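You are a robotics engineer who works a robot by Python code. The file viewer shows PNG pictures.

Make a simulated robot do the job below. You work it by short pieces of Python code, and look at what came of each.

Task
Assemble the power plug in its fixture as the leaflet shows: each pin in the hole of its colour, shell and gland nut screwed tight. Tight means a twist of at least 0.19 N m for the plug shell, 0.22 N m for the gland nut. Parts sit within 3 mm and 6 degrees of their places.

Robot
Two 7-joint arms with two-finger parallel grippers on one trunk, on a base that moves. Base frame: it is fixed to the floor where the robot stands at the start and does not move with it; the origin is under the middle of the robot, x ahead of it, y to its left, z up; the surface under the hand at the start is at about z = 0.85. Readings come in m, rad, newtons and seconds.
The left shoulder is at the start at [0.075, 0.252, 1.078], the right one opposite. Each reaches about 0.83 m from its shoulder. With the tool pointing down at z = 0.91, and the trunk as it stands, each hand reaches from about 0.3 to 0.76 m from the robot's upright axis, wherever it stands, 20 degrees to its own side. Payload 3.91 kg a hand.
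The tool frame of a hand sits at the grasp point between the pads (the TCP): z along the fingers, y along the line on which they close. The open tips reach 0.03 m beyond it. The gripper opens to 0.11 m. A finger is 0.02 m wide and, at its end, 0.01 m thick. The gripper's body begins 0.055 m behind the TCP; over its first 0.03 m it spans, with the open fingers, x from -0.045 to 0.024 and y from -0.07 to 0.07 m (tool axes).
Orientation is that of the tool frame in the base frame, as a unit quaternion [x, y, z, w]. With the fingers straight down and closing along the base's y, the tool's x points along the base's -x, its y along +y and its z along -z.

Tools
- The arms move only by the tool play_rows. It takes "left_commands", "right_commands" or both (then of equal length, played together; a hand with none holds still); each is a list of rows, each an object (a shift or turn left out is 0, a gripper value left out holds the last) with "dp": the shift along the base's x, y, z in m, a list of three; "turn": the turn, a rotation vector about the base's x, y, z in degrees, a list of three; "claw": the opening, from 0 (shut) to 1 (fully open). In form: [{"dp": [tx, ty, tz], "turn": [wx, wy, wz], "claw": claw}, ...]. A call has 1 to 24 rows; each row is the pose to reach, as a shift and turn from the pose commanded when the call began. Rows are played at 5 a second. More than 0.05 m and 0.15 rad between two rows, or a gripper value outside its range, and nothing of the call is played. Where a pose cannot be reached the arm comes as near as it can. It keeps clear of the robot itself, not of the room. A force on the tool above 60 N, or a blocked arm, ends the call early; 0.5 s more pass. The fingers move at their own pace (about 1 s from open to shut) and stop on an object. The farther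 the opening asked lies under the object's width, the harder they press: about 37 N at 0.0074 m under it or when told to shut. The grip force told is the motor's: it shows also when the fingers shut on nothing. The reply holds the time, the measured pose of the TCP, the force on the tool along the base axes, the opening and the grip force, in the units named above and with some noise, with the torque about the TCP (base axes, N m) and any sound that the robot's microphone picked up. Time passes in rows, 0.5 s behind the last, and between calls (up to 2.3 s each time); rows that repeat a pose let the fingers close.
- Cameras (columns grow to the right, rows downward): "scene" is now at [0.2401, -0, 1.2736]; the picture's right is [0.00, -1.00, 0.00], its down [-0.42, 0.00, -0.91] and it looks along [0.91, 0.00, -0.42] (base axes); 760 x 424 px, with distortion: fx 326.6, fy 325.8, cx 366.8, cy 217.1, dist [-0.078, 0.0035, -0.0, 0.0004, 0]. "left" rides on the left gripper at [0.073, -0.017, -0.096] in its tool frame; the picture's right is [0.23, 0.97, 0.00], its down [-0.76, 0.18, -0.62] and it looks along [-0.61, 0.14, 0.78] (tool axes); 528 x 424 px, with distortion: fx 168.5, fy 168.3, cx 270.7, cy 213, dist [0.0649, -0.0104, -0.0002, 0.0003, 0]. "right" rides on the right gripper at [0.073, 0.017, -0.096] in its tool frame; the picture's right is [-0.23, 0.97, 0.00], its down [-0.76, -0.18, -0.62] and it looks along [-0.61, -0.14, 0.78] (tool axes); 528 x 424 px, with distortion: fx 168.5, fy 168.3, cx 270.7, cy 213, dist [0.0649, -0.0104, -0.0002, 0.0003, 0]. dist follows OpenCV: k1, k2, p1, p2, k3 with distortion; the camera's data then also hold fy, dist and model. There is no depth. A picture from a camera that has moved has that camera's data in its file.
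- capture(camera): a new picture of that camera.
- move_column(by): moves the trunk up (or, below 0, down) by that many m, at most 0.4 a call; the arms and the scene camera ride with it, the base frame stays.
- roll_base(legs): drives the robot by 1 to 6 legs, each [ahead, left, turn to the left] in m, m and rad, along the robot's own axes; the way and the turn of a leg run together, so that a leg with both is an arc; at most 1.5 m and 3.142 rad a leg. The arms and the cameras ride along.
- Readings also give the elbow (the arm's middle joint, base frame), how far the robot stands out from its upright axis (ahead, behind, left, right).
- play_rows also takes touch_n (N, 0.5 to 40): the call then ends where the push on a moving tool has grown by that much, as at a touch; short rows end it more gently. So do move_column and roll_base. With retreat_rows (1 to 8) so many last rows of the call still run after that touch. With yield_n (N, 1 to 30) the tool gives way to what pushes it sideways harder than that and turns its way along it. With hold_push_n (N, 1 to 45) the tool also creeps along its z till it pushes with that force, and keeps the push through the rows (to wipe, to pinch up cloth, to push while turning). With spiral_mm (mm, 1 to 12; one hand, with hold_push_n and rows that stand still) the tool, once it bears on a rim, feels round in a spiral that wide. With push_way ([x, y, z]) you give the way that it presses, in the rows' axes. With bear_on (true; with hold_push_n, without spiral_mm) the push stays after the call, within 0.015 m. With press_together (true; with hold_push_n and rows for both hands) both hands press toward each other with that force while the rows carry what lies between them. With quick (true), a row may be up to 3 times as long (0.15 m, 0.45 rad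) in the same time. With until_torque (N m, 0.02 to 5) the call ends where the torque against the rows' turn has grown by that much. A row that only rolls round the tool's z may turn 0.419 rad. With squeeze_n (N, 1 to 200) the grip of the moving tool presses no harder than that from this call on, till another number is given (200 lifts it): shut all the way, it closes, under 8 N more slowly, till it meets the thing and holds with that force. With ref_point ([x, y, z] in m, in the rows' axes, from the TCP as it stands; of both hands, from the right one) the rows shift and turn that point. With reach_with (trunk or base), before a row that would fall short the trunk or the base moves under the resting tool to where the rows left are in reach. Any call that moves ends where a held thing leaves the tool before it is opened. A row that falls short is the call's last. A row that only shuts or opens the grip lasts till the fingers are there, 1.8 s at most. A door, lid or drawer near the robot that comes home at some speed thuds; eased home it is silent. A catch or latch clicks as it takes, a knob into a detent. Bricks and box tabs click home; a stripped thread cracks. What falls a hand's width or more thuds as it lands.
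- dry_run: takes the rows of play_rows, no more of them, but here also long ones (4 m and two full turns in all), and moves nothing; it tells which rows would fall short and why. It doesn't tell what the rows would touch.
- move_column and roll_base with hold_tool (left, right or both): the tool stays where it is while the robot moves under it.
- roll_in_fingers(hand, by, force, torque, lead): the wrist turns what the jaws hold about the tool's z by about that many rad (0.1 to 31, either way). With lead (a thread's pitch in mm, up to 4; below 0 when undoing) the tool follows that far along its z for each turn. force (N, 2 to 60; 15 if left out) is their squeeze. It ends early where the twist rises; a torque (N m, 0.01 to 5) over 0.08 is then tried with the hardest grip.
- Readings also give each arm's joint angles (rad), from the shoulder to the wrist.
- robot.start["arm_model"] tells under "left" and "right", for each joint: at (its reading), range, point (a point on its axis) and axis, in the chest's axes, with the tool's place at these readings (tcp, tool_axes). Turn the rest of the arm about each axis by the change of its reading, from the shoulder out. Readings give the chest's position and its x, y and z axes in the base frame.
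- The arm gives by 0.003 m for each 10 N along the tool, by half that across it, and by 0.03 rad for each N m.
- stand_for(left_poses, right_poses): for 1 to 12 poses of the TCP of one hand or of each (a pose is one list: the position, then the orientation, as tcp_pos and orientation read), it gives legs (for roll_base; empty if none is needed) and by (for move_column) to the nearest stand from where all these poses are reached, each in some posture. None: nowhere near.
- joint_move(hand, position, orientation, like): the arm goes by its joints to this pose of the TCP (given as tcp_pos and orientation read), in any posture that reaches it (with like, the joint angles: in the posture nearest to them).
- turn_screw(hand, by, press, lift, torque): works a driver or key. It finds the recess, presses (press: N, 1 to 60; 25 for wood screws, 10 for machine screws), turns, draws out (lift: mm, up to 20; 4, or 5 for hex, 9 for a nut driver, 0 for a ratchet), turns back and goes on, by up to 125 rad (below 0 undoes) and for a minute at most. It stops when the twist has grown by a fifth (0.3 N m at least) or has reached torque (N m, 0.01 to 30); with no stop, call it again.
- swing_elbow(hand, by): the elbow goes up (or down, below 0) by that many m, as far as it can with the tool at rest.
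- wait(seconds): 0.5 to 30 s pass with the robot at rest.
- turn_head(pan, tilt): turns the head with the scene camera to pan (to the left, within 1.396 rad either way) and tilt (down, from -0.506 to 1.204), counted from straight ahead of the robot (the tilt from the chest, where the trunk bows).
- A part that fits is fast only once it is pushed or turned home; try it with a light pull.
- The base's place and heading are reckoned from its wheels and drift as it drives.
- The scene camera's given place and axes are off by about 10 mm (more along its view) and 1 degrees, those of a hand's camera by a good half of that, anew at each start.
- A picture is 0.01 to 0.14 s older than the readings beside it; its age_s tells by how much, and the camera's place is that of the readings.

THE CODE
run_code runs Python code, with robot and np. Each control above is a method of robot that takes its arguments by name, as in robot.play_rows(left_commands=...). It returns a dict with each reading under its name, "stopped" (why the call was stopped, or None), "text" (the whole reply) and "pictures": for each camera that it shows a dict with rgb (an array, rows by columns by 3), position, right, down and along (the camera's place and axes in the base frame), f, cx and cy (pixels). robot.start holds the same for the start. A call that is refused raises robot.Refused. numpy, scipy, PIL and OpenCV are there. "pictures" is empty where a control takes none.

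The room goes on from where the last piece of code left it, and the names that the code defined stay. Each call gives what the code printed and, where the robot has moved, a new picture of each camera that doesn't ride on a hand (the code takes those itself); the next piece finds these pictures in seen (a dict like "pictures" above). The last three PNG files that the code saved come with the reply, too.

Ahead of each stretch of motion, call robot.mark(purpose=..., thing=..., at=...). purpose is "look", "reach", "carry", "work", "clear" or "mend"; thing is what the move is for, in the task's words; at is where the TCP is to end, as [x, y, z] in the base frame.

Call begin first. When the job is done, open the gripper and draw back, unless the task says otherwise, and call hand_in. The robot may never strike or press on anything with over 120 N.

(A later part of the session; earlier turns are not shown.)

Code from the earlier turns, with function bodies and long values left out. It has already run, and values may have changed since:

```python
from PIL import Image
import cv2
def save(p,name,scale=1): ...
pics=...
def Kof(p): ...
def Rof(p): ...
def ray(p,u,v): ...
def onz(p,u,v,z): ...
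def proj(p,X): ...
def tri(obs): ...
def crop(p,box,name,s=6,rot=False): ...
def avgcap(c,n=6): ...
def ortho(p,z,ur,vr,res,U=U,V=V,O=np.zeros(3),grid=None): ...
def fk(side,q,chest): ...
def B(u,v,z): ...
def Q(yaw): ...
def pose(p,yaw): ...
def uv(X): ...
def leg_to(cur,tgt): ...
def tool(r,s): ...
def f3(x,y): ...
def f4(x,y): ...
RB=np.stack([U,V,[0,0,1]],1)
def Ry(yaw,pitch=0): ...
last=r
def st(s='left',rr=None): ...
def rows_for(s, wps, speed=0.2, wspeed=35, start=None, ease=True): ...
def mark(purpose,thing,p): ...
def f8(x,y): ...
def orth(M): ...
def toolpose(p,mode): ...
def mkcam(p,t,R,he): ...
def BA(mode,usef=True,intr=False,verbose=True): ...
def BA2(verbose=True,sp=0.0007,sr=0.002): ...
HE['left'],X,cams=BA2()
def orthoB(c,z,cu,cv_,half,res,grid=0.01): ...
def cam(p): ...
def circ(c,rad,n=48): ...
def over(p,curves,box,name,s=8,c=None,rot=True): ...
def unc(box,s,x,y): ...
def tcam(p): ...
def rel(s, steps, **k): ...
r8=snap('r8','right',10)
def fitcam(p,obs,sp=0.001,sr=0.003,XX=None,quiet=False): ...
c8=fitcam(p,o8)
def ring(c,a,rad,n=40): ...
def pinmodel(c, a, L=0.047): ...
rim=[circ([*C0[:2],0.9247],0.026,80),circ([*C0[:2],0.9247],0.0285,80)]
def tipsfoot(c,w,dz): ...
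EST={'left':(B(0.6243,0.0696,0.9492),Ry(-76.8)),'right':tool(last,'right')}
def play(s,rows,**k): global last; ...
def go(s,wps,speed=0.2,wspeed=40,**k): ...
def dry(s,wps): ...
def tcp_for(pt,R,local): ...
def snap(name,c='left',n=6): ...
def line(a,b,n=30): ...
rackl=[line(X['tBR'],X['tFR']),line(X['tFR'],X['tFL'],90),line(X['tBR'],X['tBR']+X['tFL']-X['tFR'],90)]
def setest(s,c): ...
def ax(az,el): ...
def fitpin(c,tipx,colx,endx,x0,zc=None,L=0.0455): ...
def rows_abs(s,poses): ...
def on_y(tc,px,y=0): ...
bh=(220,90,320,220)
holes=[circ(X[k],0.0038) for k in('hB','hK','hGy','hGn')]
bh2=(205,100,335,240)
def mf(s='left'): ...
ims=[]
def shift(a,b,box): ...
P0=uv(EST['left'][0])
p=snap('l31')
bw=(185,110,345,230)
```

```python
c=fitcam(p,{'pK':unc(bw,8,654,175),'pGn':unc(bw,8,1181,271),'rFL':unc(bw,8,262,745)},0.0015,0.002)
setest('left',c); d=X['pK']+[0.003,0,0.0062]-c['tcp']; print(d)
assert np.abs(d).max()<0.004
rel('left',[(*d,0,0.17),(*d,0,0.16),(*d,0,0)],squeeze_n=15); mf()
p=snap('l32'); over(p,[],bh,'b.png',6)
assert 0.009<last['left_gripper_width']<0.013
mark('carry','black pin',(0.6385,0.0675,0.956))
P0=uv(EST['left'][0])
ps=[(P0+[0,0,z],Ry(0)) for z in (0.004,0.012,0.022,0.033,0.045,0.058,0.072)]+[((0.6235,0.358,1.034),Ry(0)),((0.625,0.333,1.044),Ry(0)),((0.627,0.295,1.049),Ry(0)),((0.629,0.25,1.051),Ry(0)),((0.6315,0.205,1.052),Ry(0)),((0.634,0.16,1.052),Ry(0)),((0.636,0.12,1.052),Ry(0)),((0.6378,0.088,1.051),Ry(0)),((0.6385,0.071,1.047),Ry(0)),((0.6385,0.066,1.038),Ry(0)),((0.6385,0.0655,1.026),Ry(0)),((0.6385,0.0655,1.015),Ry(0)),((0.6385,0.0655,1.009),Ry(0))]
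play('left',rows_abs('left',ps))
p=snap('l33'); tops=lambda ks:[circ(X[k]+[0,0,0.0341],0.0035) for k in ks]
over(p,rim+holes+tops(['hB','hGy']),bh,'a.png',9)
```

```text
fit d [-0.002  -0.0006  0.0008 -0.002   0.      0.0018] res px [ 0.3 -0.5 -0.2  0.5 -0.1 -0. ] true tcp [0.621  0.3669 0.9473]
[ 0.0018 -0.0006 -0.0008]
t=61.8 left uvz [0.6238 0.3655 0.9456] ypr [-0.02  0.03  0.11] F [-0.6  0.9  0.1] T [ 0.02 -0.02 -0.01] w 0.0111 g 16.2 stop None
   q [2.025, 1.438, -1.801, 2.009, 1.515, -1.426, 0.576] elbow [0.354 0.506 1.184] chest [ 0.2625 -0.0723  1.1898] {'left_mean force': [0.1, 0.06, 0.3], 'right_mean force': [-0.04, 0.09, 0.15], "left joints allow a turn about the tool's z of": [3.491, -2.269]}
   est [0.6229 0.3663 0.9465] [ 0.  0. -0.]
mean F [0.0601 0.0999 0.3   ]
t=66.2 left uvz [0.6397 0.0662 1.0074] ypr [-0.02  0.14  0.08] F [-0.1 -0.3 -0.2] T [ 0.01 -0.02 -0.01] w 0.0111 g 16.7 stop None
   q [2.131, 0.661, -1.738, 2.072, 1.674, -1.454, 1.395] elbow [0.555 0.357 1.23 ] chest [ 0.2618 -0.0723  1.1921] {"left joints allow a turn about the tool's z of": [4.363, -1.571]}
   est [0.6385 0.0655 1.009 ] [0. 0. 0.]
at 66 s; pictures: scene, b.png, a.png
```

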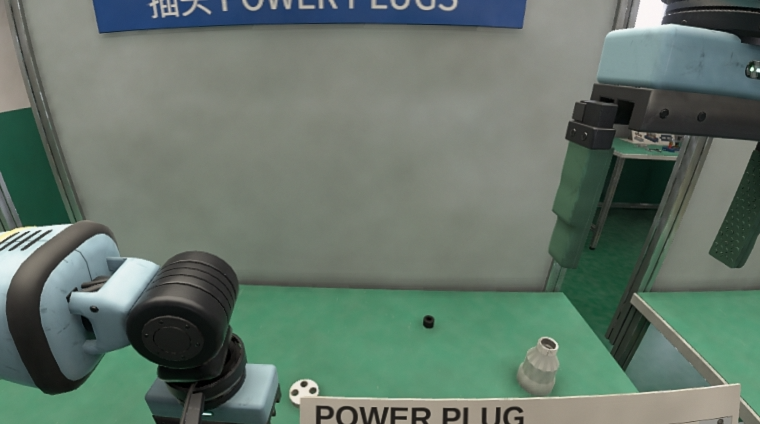

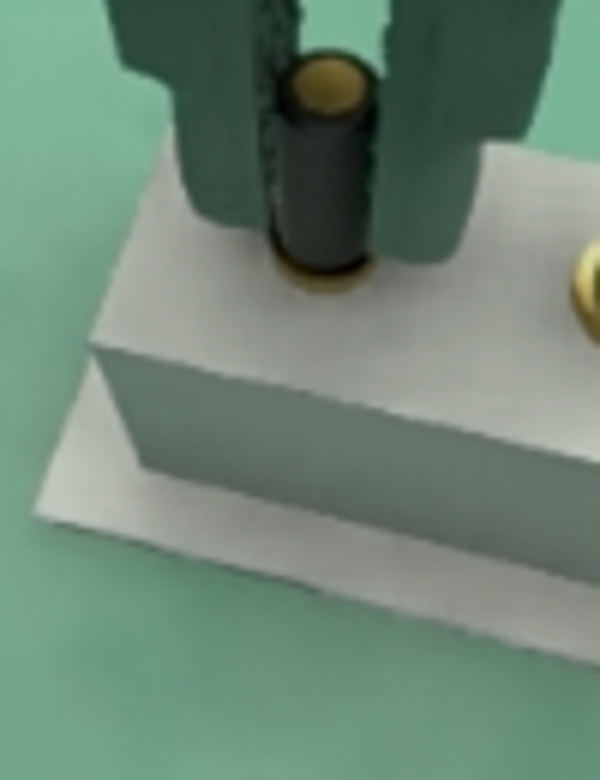

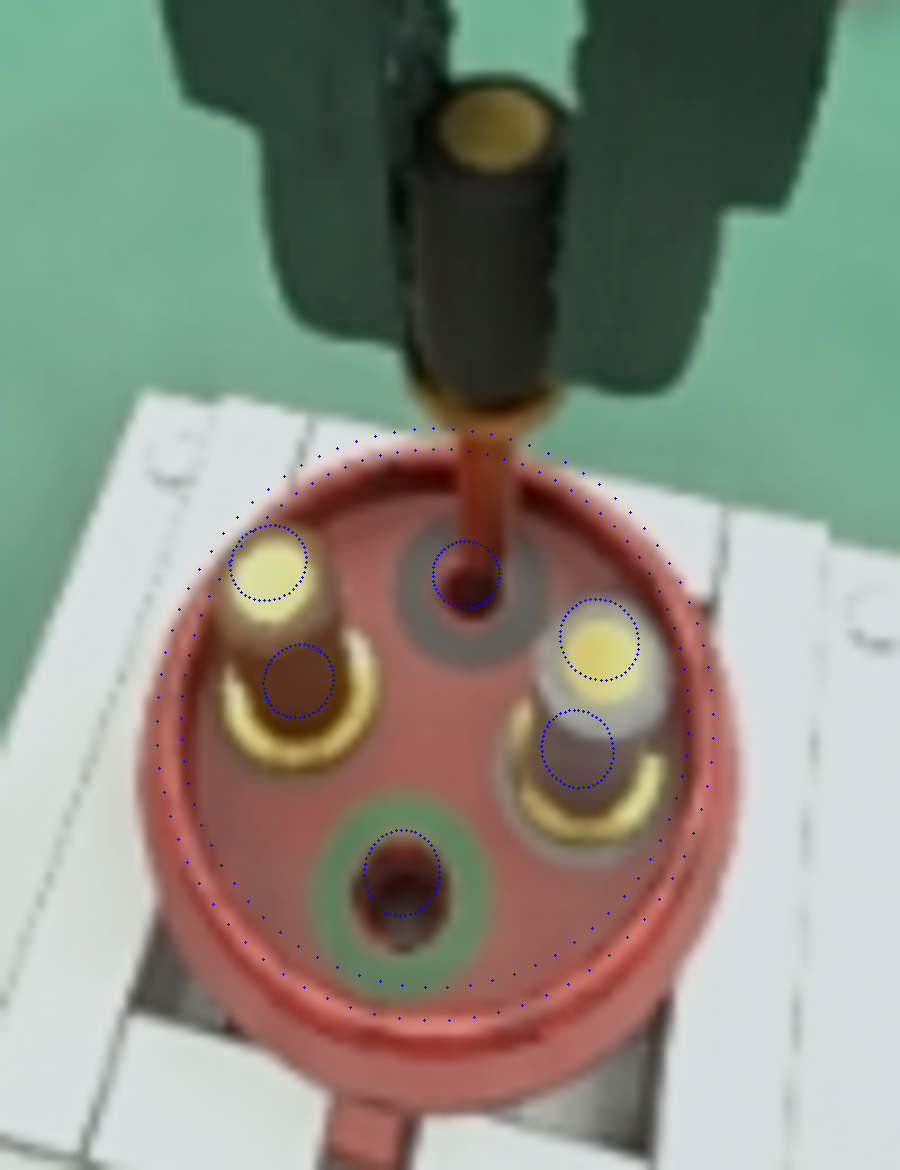

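```python
for k in('B','K','Gy','Gn'): X['t'+k]=X['h'+k]+[0,0,0.0341]
c=fitcam(p,{'hK':unc(bh,9,472,589),'hGn':unc(bh,9,403,895),'tB':unc(bh,9,273,575),'tGy':unc(bh,9,604,660)},0.0015,0.002)
tT=onz(tcam(p),*unc(bh,9,483,553),0.0858); print('tip in tool',tT,'top',onz(tcam(p),*unc(bh,9,496,128),0.0062))
tp=uv(RB@c['tcp']+c['Rt']@tT); d=(X['hK']-tp); print(tp,d); setest('left',c)
assert np.abs(d[:2]).max()<0.003
h=-d[2]
rel('left',[(d[0],d[1],-z) for z in [0.001,h-0.002]+[h+x for x in (0.0005,0.003,0.007,0.012,0.017,0.022,0.027,0.032,0.037,0.041,0.044,0.046,0.048)]],touch_n=5)
p=snap('l34'); over(p,rim+holes+tops(['hB','hGy']),bh2,'a.png',7)
```

```text
fit d [ 0.0016  0.0008 -0.0006 -0.0001 -0.0011  0.0013] res px [ 0.2  0.  -0.2  0.3  0.2 -0.5 -0.2  0.2] true tcp [0.6401 0.0663 1.0084]
tip in tool [0.003  0.0001 0.0858] top [ 0.0034 -0.0001  0.0062]
[0.6372 0.0664 0.9226] [-0.0017  0.0011 -0.0068]
t=69.5 left uvz [0.638  0.0662 0.9555] ypr [-0.02  0.    0.  ] F [1.1 1.5 3. ] T [ 0.02  0.01 -0.02] w 0.0111 g 16.9 stop None
   q [2.056, 0.654, -1.813, 2.075, 1.559, -1.374, 1.415] elbow [0.559 0.359 1.206] chest [ 0.2618 -0.0719  1.1902] {"left joints allow a turn about the tool's z of": [4.363, -1.571]}
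   est [0.6384 0.0674 0.9535] [0. 0. 0.]
at 69 s; pictures: scene, a.png
```

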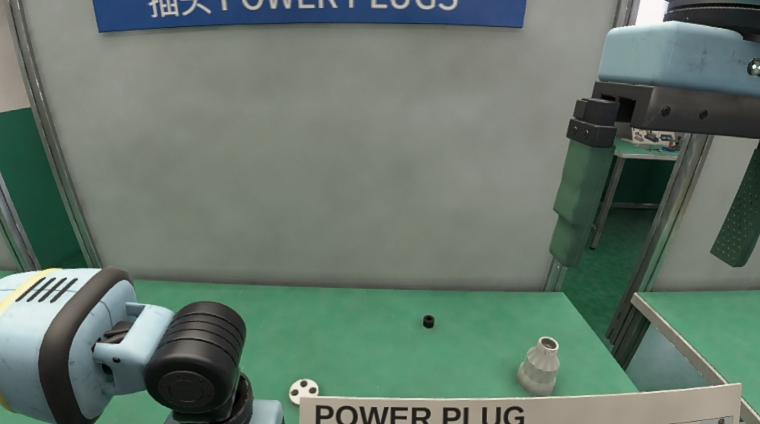

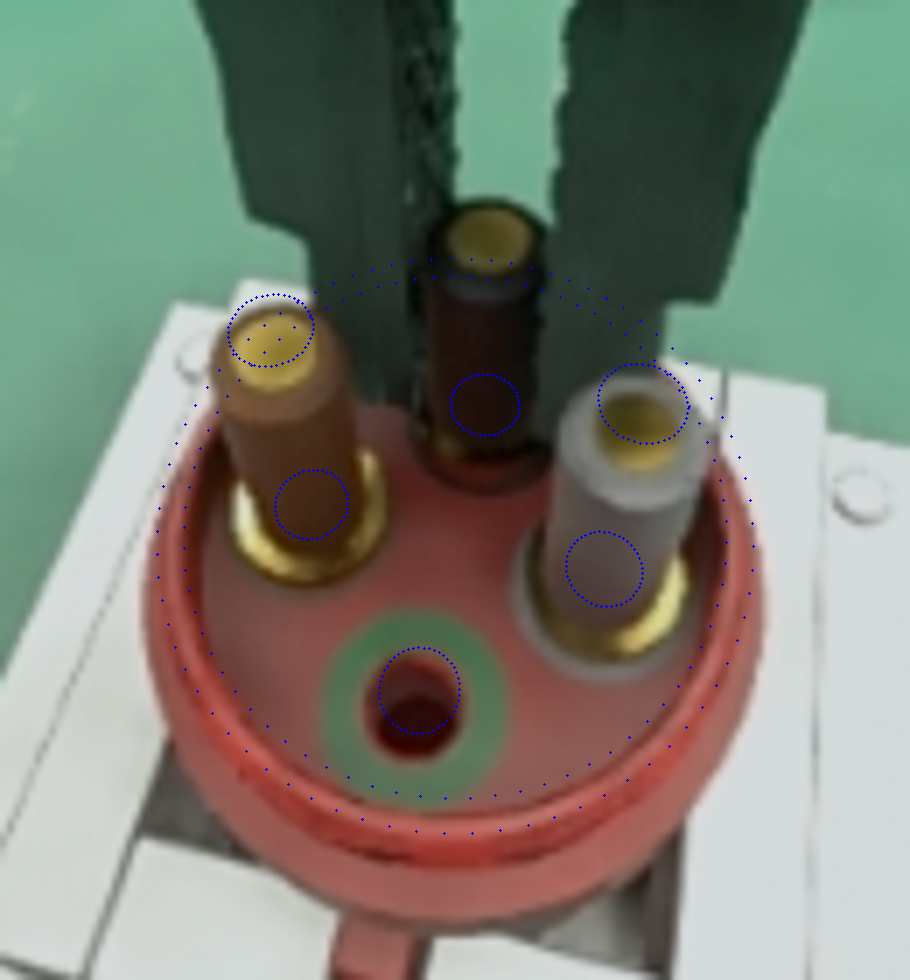

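```python
c=fitcam(p,{'hGn':unc(bh2,7,414,708),'tB':unc(bh2,7,274,351),'tGy':unc(bh2,7,641,432)},0.0015,0.002)
mark('work','black pin',uv(EST['left'][0]))
rel('left',[(0,0.0002,-0.0025),(0,0.0002,-0.0025)]); mf()
mark('clear','black pin',(0.6385,0.0675,0.99))
rel('left',[(0,0,0.003),(0,0,0.003,0,0.21)])
EST['left']=(B(c['tcp'][0],c['tcp'][1],c['tcp'][2]-0.0005),EST['left'][1])
mark('reach','green pin',(0.617,0.3259,0.9465))
go('left',[((0.639,0.0675,0.988),None,None),((0.634,0.12,1.004),None,None),((0.621,0.27,1.002),None,None),((0.6175,0.323,0.985),None,None),((0.6175,0.3272,0.968),None,None),((0.6175,0.3272,0.9465),None,None)],speed=0.15)
p=snap('l35'); over(p,rackl+[circ(X['pGn'],0.0035)],bw,'a.png',8)
```

```text
fit d [ 0.0011  0.0002  0.002  -0.0024 -0.0001  0.0023] res px [-0.5 -0.1  0.4 -0.4  0.1  0.5] true tcp [0.6395 0.0676 0.9556]
t=69.9 left uvz [0.6381 0.0661 0.9554] ypr [ 0.23 -0.11  0.03] F [-0.6  1.7 11.8] T [ 0.11 -0.03 -0.01] w 0.0111 g 16.3 stop None
   q [2.054, 0.653, -1.813, 2.075, 1.553, -1.374, 1.415] elbow [0.559 0.359 1.206] chest [ 0.2613 -0.0712  1.1913] {"left joints allow a turn about the tool's z of": [4.363, -1.571]}
   est [0.6384 0.0676 0.951 ] [0. 0. 0.]
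t=70.6 left uvz [0.6388 0.0674 0.9543] ypr [-0.02  0.11 -0.03] F [-0.4 -1.   5.6] T [ 0.01 -0.02 -0.01] w 0.0228 g 0.1 stop None
   q [2.054, 0.654, -1.812, 2.072, 1.56, -1.375, 1.41] elbow [0.559 0.359 1.206] chest [ 0.2624 -0.0728  1.1902] {"left joints allow a turn about the tool's z of": [4.363, -1.571]}
   est [0.6384 0.0676 0.954 ] [0. 0. 0.]
t=73.4 left uvz [0.6159 0.3269 0.9452] ypr [0.12 0.36 0.03] F [0.5 0.8 1.2] T [-0.   -0.01 -0.01] w 0.0227 g 0.1 stop None
   q [2.037, 1.388, -1.834, 2.096, 1.503, -1.417, 0.714] elbow [0.37  0.5   1.186] chest [ 0.2606 -0.0722  1.1923] {"left joints allow a turn about the tool's z of": [3.665, -2.269]}
   est [0.6175 0.3272 0.9465] [0. 0. 0.]
at 73 s; pictures: scene, a.png
```

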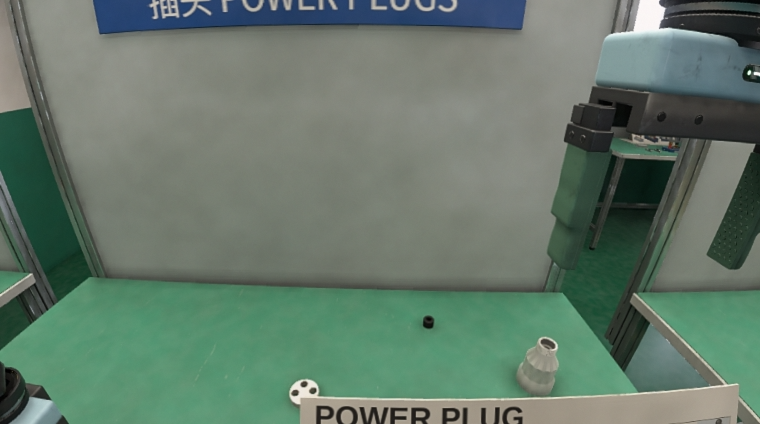

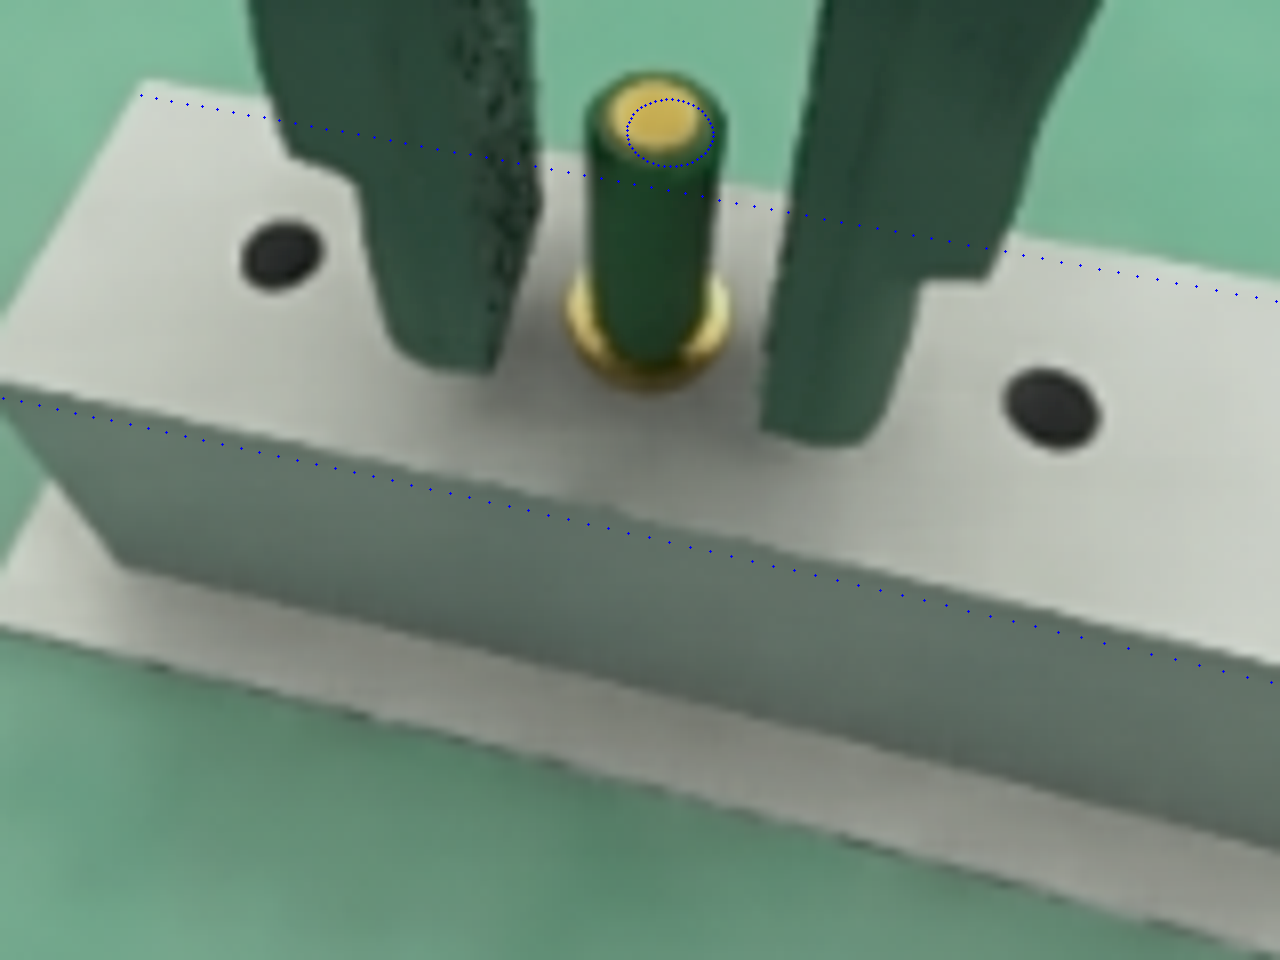

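```python
X['rHK']=np.array([0.620,0.3663,0.9062]); X['rHGy']=np.array([0.620,0.2864,0.9062]); X['pGn']=np.array([0.620,0.3263,0.9403])
c=fitcam(p,{'pGn':unc(bw,8,654,116),'rHK':unc(bw,8,283,256),'rHGy':unc(bw,8,1052,408)},0.0015,0.002)
setest('left',c); d=X['pGn']+[-0.003,0,0.0085]-c['tcp']; print(d)
assert np.abs(d).max()<0.005
rel('left',[(*d,0,0.17),(*d,0,0.16),(*d,0,0)],squeeze_n=15); mf()
p=snap('l36'); over(p,[],bh,'b.png',6)
assert 0.009<last['left_gripper_width']<0.013
mark('carry','green pin',(0.602,0.0673,0.958))
P0=uv(EST['left'][0])
ps=[(P0+[0,0,z],Ry(0)) for z in (0.004,0.012,0.022,0.033,0.045,0.058,0.072)]+[(q,Ry(0)) for q in [(0.616,0.318,1.036),(0.6145,0.295,1.046),(0.612,0.258,1.052),(0.609,0.213,1.055),(0.606,0.168,1.056),(0.6035,0.125,1.056),(0.6015,0.092,1.055),(0.6005,0.073,1.051),(0.6003,0.066,1.042),(0.6003,0.066,1.03),(0.6003,0.066,1.02),(0.6003,0.066,1.014)]]
play('left',rows_abs('left',ps))
p=snap('l37'); bg=(220,110,320,225)
over(p,rim+holes+tops(['hB','hGy','hK']),bg,'a.png',9)
```

```text
fit d [-0.0023 -0.0012  0.0001  0.001   0.0005  0.0003] res px [-0.3  0.1  0.2 -0.1  0.1 -0. ] true tcp [0.6152 0.326  0.9466]
[0.0018 0.0003 0.0022]
t=74.6 left uvz [0.6186 0.3261 0.9491] ypr [ 0.23  0.19 -0.17] F [0.4 0.  2.3] T [0.03 0.03 0.  ] w 0.0108 g 13.9 stop None
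   q [2.04, 1.384, -1.829, 2.091, 1.508, -1.424, 0.712] elbow [0.37  0.499 1.188] chest [ 0.2605 -0.0724  1.1924] {'left_mean force': [0.01, 0.01, 0.74], 'right_mean force': [-0.01, -0.15, 0.05], "left joints allow a turn about the tool's z of": [3.665, -2.269]}
   est [0.617  0.3263 0.9488] [0. 0. 0.]
mean F [0.0041 0.0135 0.74  ]
t=78.9 left uvz [0.6016 0.0667 1.012 ] ypr [ 0.12  0.19 -0.17] F [-0.8 -0.6 -0.1] T [-0.02 -0.02  0.02] w 0.0108 g 14.1 stop None
   q [2.175, 0.688, -1.752, 2.21, 1.693, -1.438, 1.499] elbow [0.55  0.371 1.237] chest [ 0.2616 -0.0722  1.1904] {"left joints allow a turn about the tool's z of": [4.363, -1.571]}
   est [0.6003 0.066  1.014 ] [0. 0. 0.]
at 79 s; pictures: scene, b.png, a.png
```

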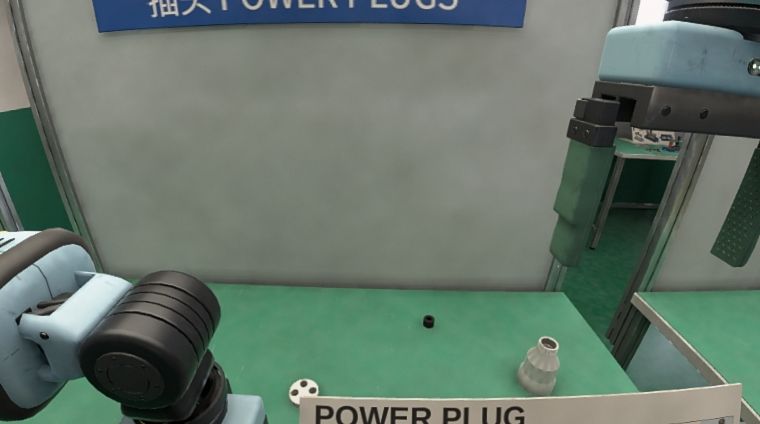

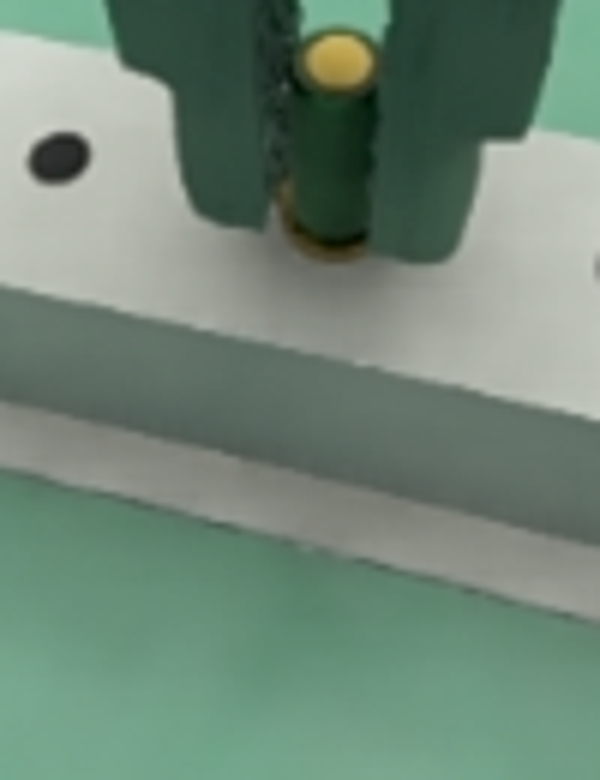

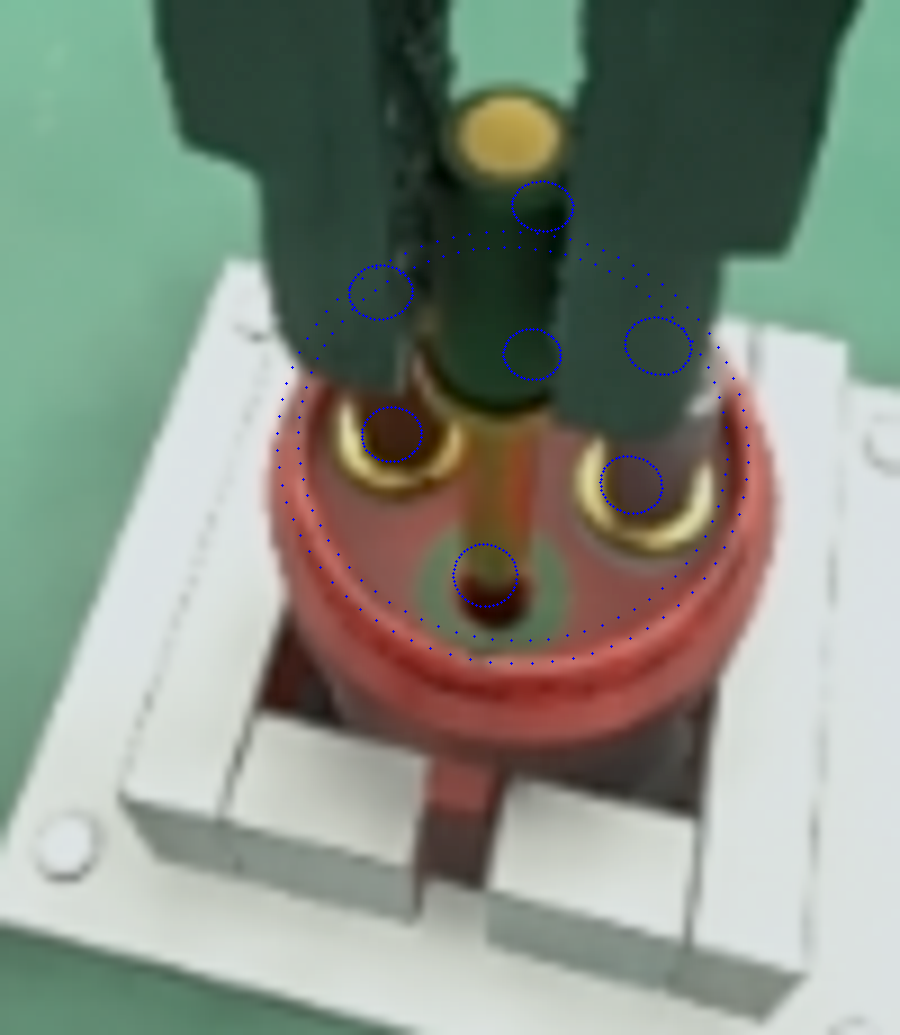

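```python
for k in('B','K','Gy','Gn'): X['c'+k]=X['h'+k]+[0,0,0.004]
c=fitcam(p,{'hGn':unc(bg,9,492,592),'cB':unc(bg,9,400,430),'cGy':unc(bg,9,643,484),'sFL':unc(bg,9,67,847)},0.0015,0.002)
print('top',onz(tcam(p),*unc(bg,9,510,136),0.0085))
for L in(0.088,0.092):
    tT=onz(tcam(p),*unc(bg,9,498,568),L); print('tip in tool',tT,uv(RB@c['tcp']+c['Rt']@tT)-X['hGn'])
```

```text
fit d [0.0008 0.0012 0.0015 0.0005 0.0004 0.0007] res px [-0.2  0.4  0.1 -0.3  0.1  0.   0.2 -0.1] true tcp [0.6011 0.0672 1.0155]
top [-0.0018 -0.0001  0.0085]
tip in tool [-0.0015 -0.0007  0.088 ] [-0.0021 -0.0007  0.0117]
tip in tool [-0.0031 -0.0004  0.092 ] [-0.0005 -0.0004  0.0077]
at 79 s; pictures: none, as the robot has not moved
```

```python
setest('left',c); d=[0.0013,0.0005]
rel('left',[(d[0],d[1],-z) for z in (0.002,0.006,0.009,0.012,0.015,0.019,0.024,0.029,0.034,0.039,0.044,0.049,0.053,0.056,0.058,0.060,0.062)],touch_n=6)
p=snap('l38'); over(p,rim+holes+tops(['hB','hGy','hK']),(205,130,335,260),'a.png',7)
```

```text
t=82.6 left uvz [0.6021 0.0662 0.9576] ypr [0.12 0.47 0.  ] F [-1.2  0.1  0. ] T [ 0.   -0.01 -0.01] w 0.0108 g 14.3 stop stopped in row 16 (left hand): the force on the tool changed by as much as was asked; the commanded pose now lies on the row's line, as far along as the tool got
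   q [2.077, 0.674, -1.833, 2.197, 1.55, -1.365, 1.513] elbow [0.559 0.366 1.21 ] chest [ 0.2611 -0.0721  1.191 ] {"left joints allow a turn about the tool's z of": [4.363, -1.396], 'stopped in row 16 (left hand)': "the force on the tool changed by as much as was asked; the commanded pose now lies on the row's line, as far along as the tool got"}
   est [0.6024 0.0677 0.9576] [0. 0. 0.]
at 83 s; pictures: scene, a.png
```

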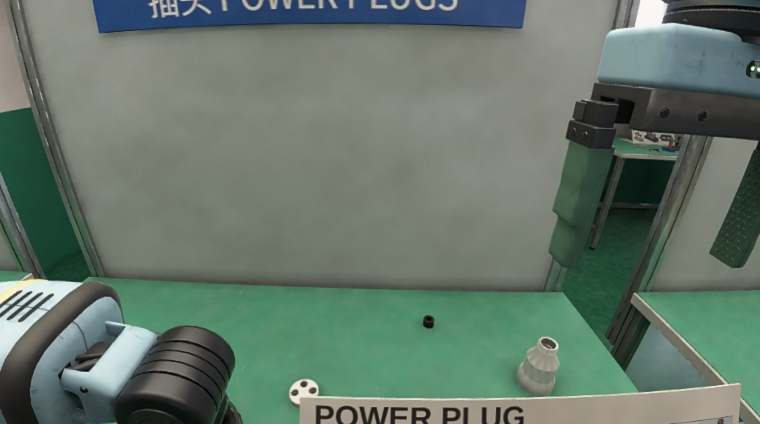

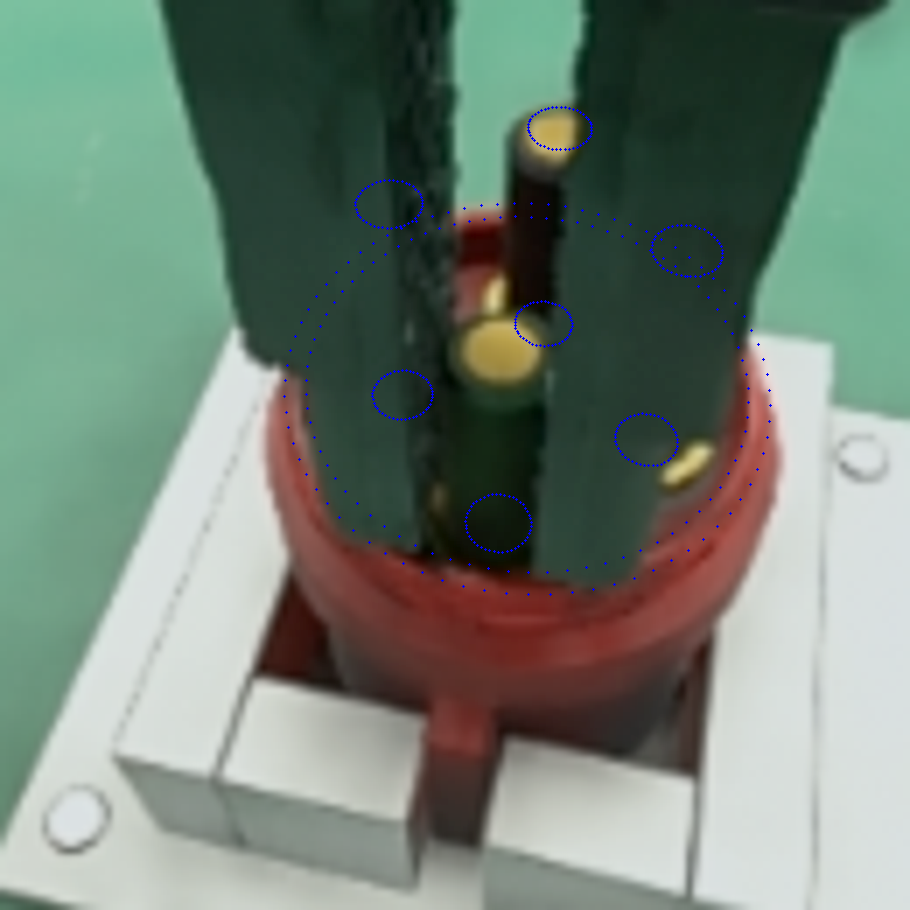

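```python
mark('work','green pin',uv(EST['left'][0]))
rel('left',[(0,0,-0.0035),(0,0,-0.0035)])
mark('clear','green pin',(0.602,0.0675,0.99))
rel('left',[(0,0,0.004),(0,0,0.004,0,0.21)])
a=orthoB(c8,0.8625,0.814,0.034,0.04,0.0001); b=orthoB(cams['l3'],0.8625,0.814,0.034,0.04,0.0001)
Image.fromarray(np.hstack([a,b])).save('a.png')
crop(pics['l28'],(330,140,450,240),'b.png',9,True)
crop(r8,(180,90,290,170),'c.png',12,True)
```

```text
t=83.2 left uvz [0.6021 0.0662 0.9576] ypr [ 0.23  0.11 -0.03] F [-0.9  1.  11. ] T [ 0.06  0.02 -0.02] w 0.0108 g 14.1 stop None
   q [2.073, 0.674, -1.833, 2.196, 1.546, -1.365, 1.513] elbow [0.559 0.366 1.21 ] chest [ 0.261  -0.072   1.1918] {"left joints allow a turn about the tool's z of": [4.363, -1.396]}
   est [0.6024 0.0677 0.9541] [0. 0. 0.]
t=83.8 left uvz [0.6022 0.066  0.9577] ypr [ 0.23  0.11 -0.03] F [-0.4 -0.5 -1.2] T [-0.01  0.03 -0.04] w 0.023 g 0.0 stop None
   q [2.075, 0.674, -1.831, 2.199, 1.548, -1.367, 1.515] elbow [0.559 0.366 1.21 ] chest [ 0.2616 -0.072   1.1908] {"left joints allow a turn about the tool's z of": [4.363, -1.396]}
   est [0.6024 0.0677 0.9581] [0. 0. 0.]
at 84 s; pictures: scene, a.png, b.png, c.png
```

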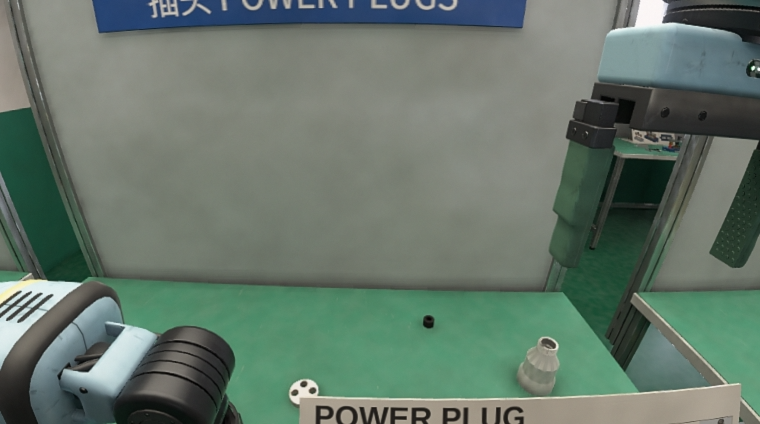

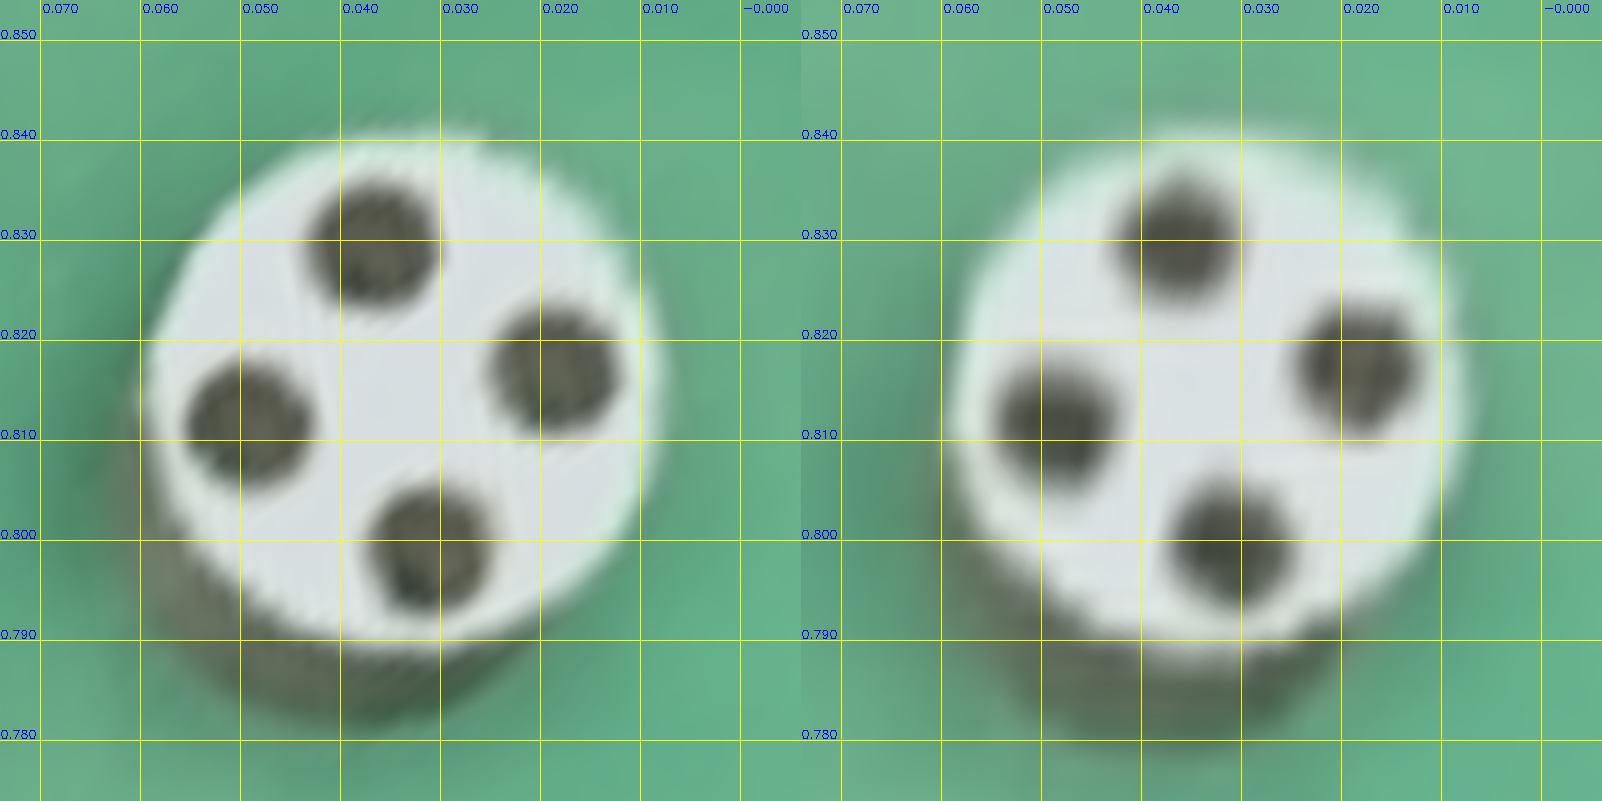

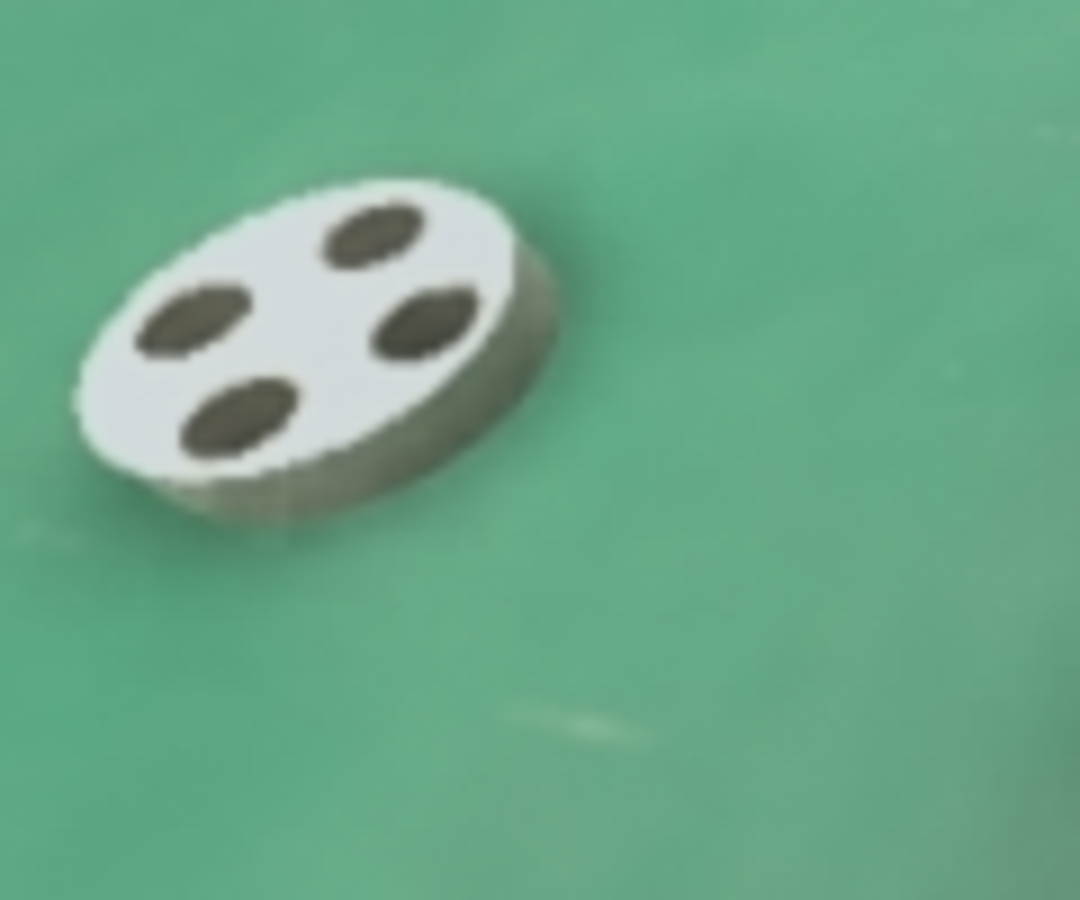

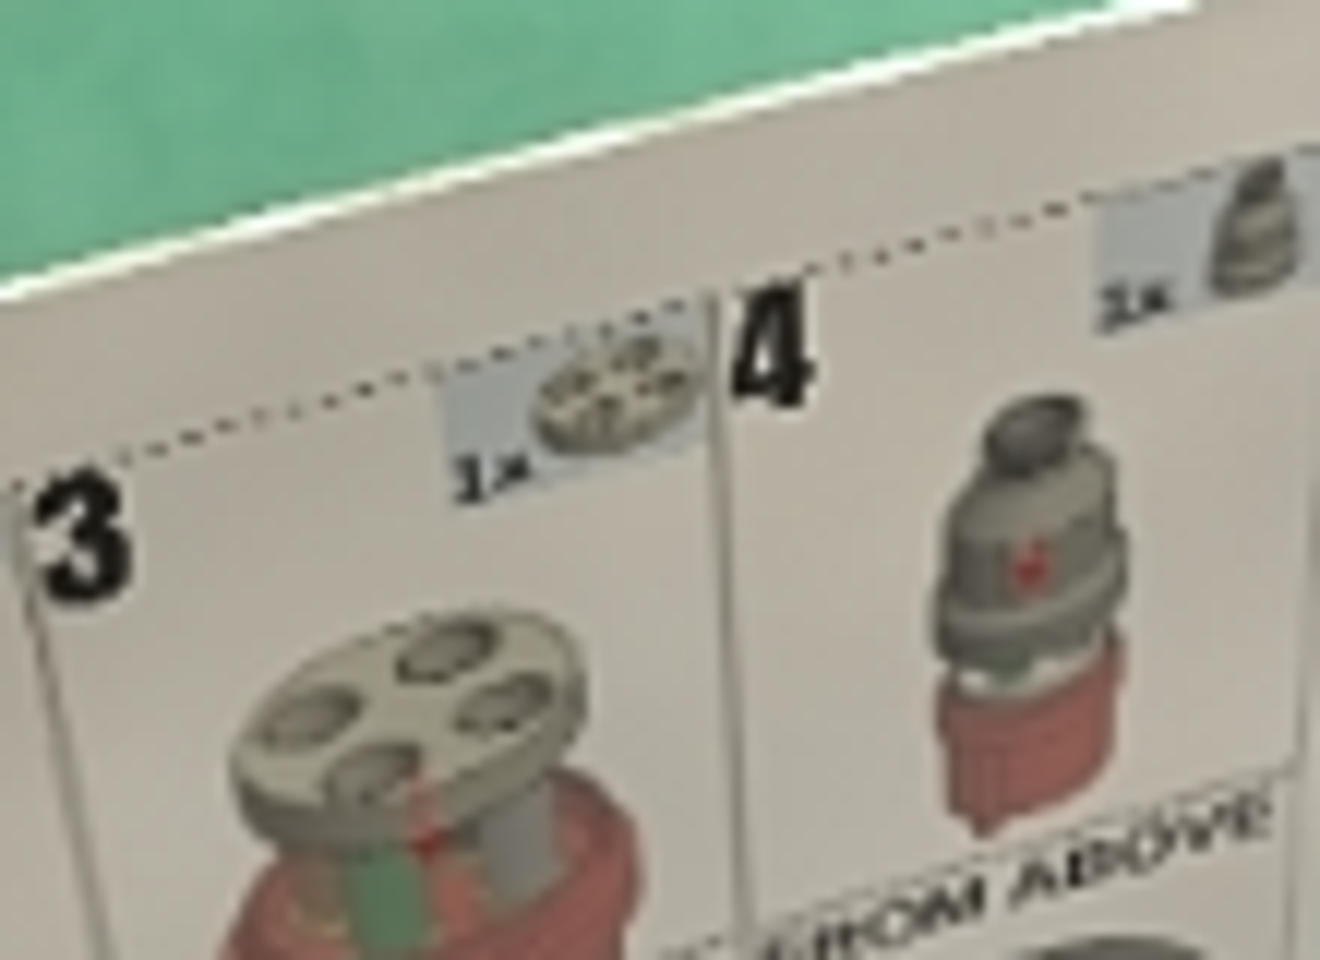

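```python
mark('reach','white pin disc',(0.8142,0.0338,0.8825))
go('left',[((0.6024,0.0677,0.987),None,0.21),((0.625,0.066,1.0),Ry(1),0.6)],speed=0.08)
p=snap('l39'); over(p,rim+holes+tops(['hB','hGy','hK','hGn']),(220,85,320,200),'b.png',9)
go('left',[((0.72,0.05,0.985),Ry(6),0.64),((0.80,0.0355,0.94),Ry(10),0.64),((0.815,0.0338,0.905),Ry(10.3),0.64)],speed=0.15)
p=snap('l40'); bd=(200,100,340,230)
def discm(c,ang): return [circ(c,0.025,70)]+[circ(np.array(c)+0.0154*np.array([np.cos(np.radians(ang+90*i)),np.sin(np.radians(ang+90*i)),0]),0.0065,30) for i in range(4)]
over(p,discm([0.8142,0.0338,0.8625],10.3),bd,'a.png',8)
```

```text
t=85.0 left uvz [0.6259 0.064  0.9998] ypr [ 1.04  0.2  -0.16] F [-0.1  0.   0. ] T [-0.01  0.   -0.03] w 0.0654 g 0.0 stop None
   q [2.133, 0.667, -1.758, 2.124, 1.66, -1.433, 1.456] elbow [0.556 0.359 1.229] chest [ 0.2618 -0.072   1.1909] {"left joints allow a turn about the tool's z of": [4.363, -1.571]}
   est [0.625 0.066 1.   ] [1. 0. 0.]
t=87.0 left uvz [0.8136 0.0321 0.9063] ypr [10.28  0.11 -0.02] F [-0.3 -0.4 -0.6] T [0.03 0.01 0.03] w 0.0711 g 0.1 stop None
   q [1.915, 0.295, -1.794, 1.203, 1.623, -1.342, 1.084] elbow [0.608 0.25  1.164] chest [ 0.2622 -0.0717  1.1896] {"left joints allow a turn about the tool's z of": [4.014, -1.92]}
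   est [0.815  0.0338 0.905 ] [10.3  0.   0. ]
at 87 s; pictures: scene, b.png, a.png
```

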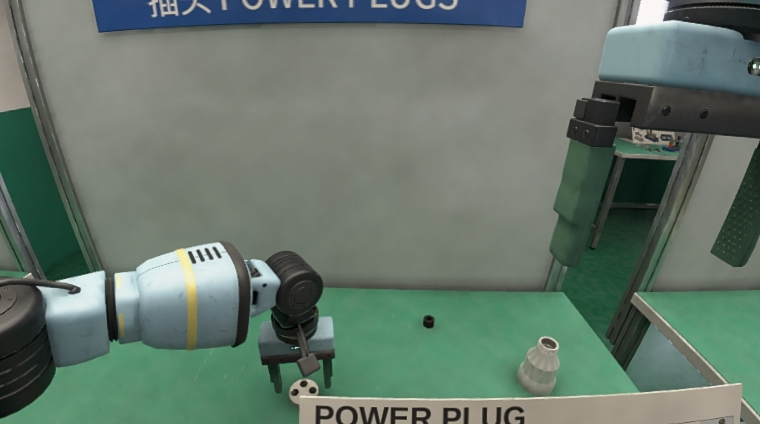

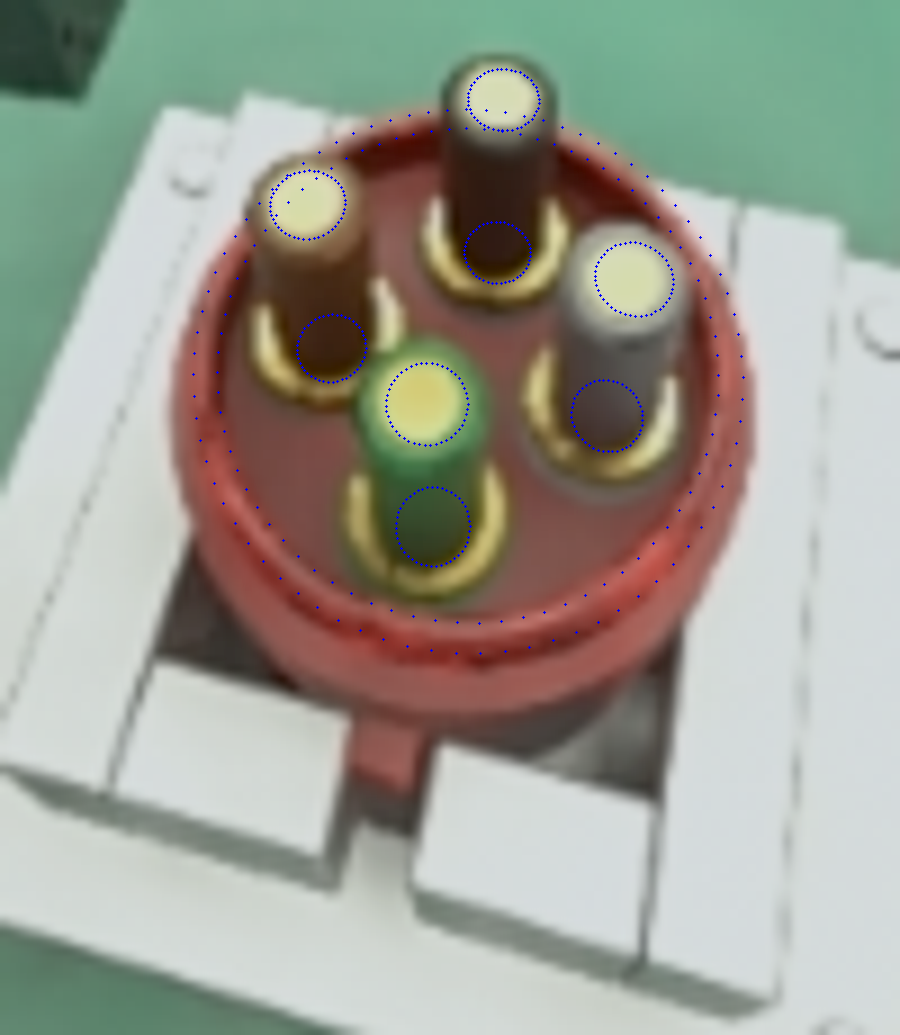

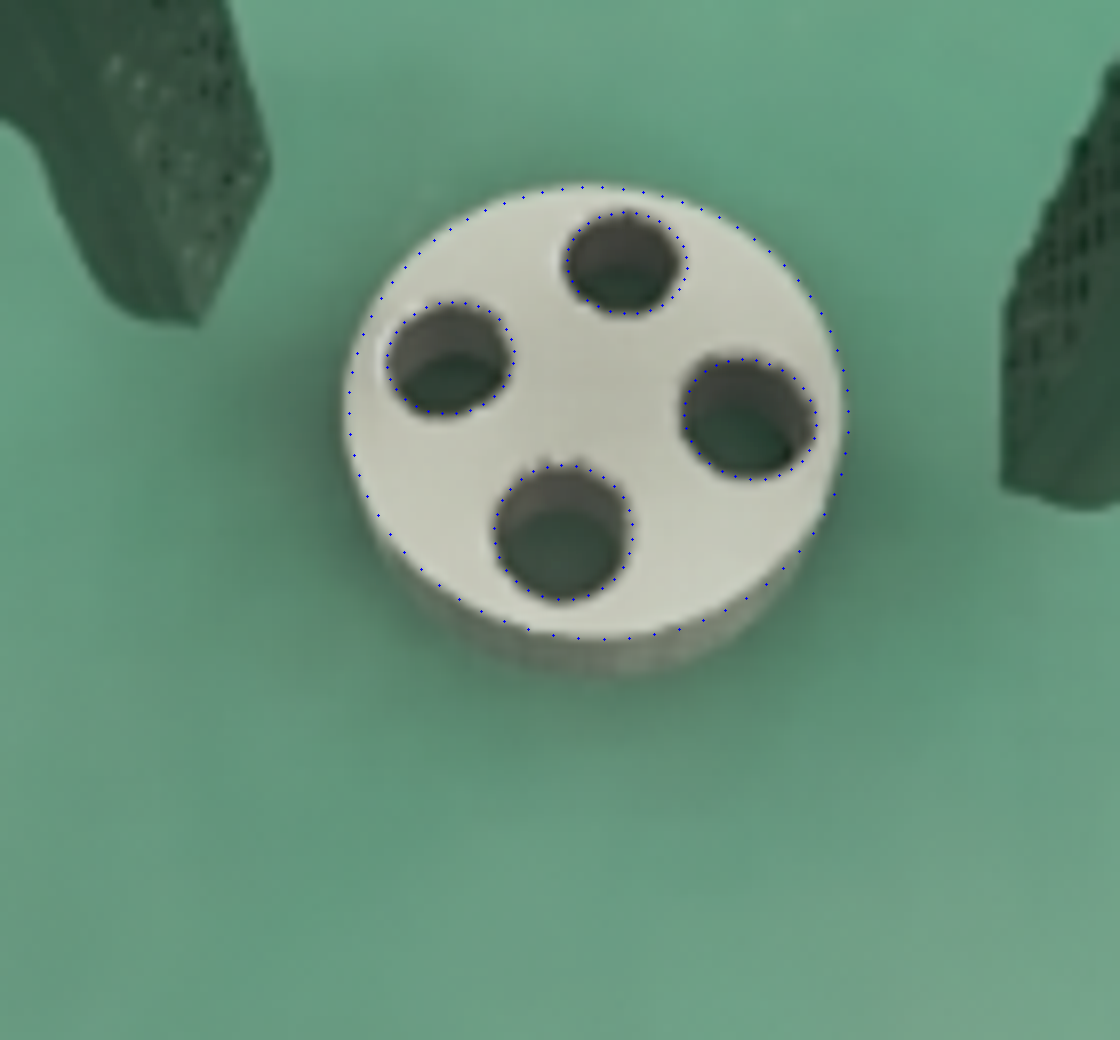

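```python
c=cam(p); A=onz(c,*unc(bd,8,561,462),0.8625); o,dd=ray(c,*unc(bd,8,561,510)); t=np.linalg.norm((A-o)[:2])/np.linalg.norm(dd[:2]); print('table z',o[2]+t*dd[2])
play('left',rows_abs('left',[((0.8143,0.034,z),Ry(10.3),cl) for z,cl in ((0.898,0.62),(0.890,0.58),(0.885,0.55),(0.8828,0.53),(0.8828,0.52),(0.8828,0))]),squeeze_n=15)
p=snap('l41'); bd=(205,130,325,240); over(p,discm([0.8142,0.0338,0.8625],10.3),bd,'a.png',9)
```

```text
table z 0.8513159868440834
t=89.0 left uvz [0.8128 0.0325 0.883 ] ypr [10.28  0.    0.  ] F [-0.3 -0.4  0.4] T [-0.    0.02  0.02] w 0.0492 g 11.9 stop None
   q [1.881, 0.284, -1.82, 1.182, 1.613, -1.299, 1.077] elbow [0.609 0.247 1.153] chest [ 0.2621 -0.0722  1.1915] {'left_mean force': [-0.17, 0.17, -0.04], 'right_mean force': [0.11, -0.22, -0.06], "left joints allow a turn about the tool's z of": [4.014, -1.92]}
   est [0.8143 0.034  0.8828] [10.3  0.   0. ]
at 89 s; pictures: scene, a.png
```

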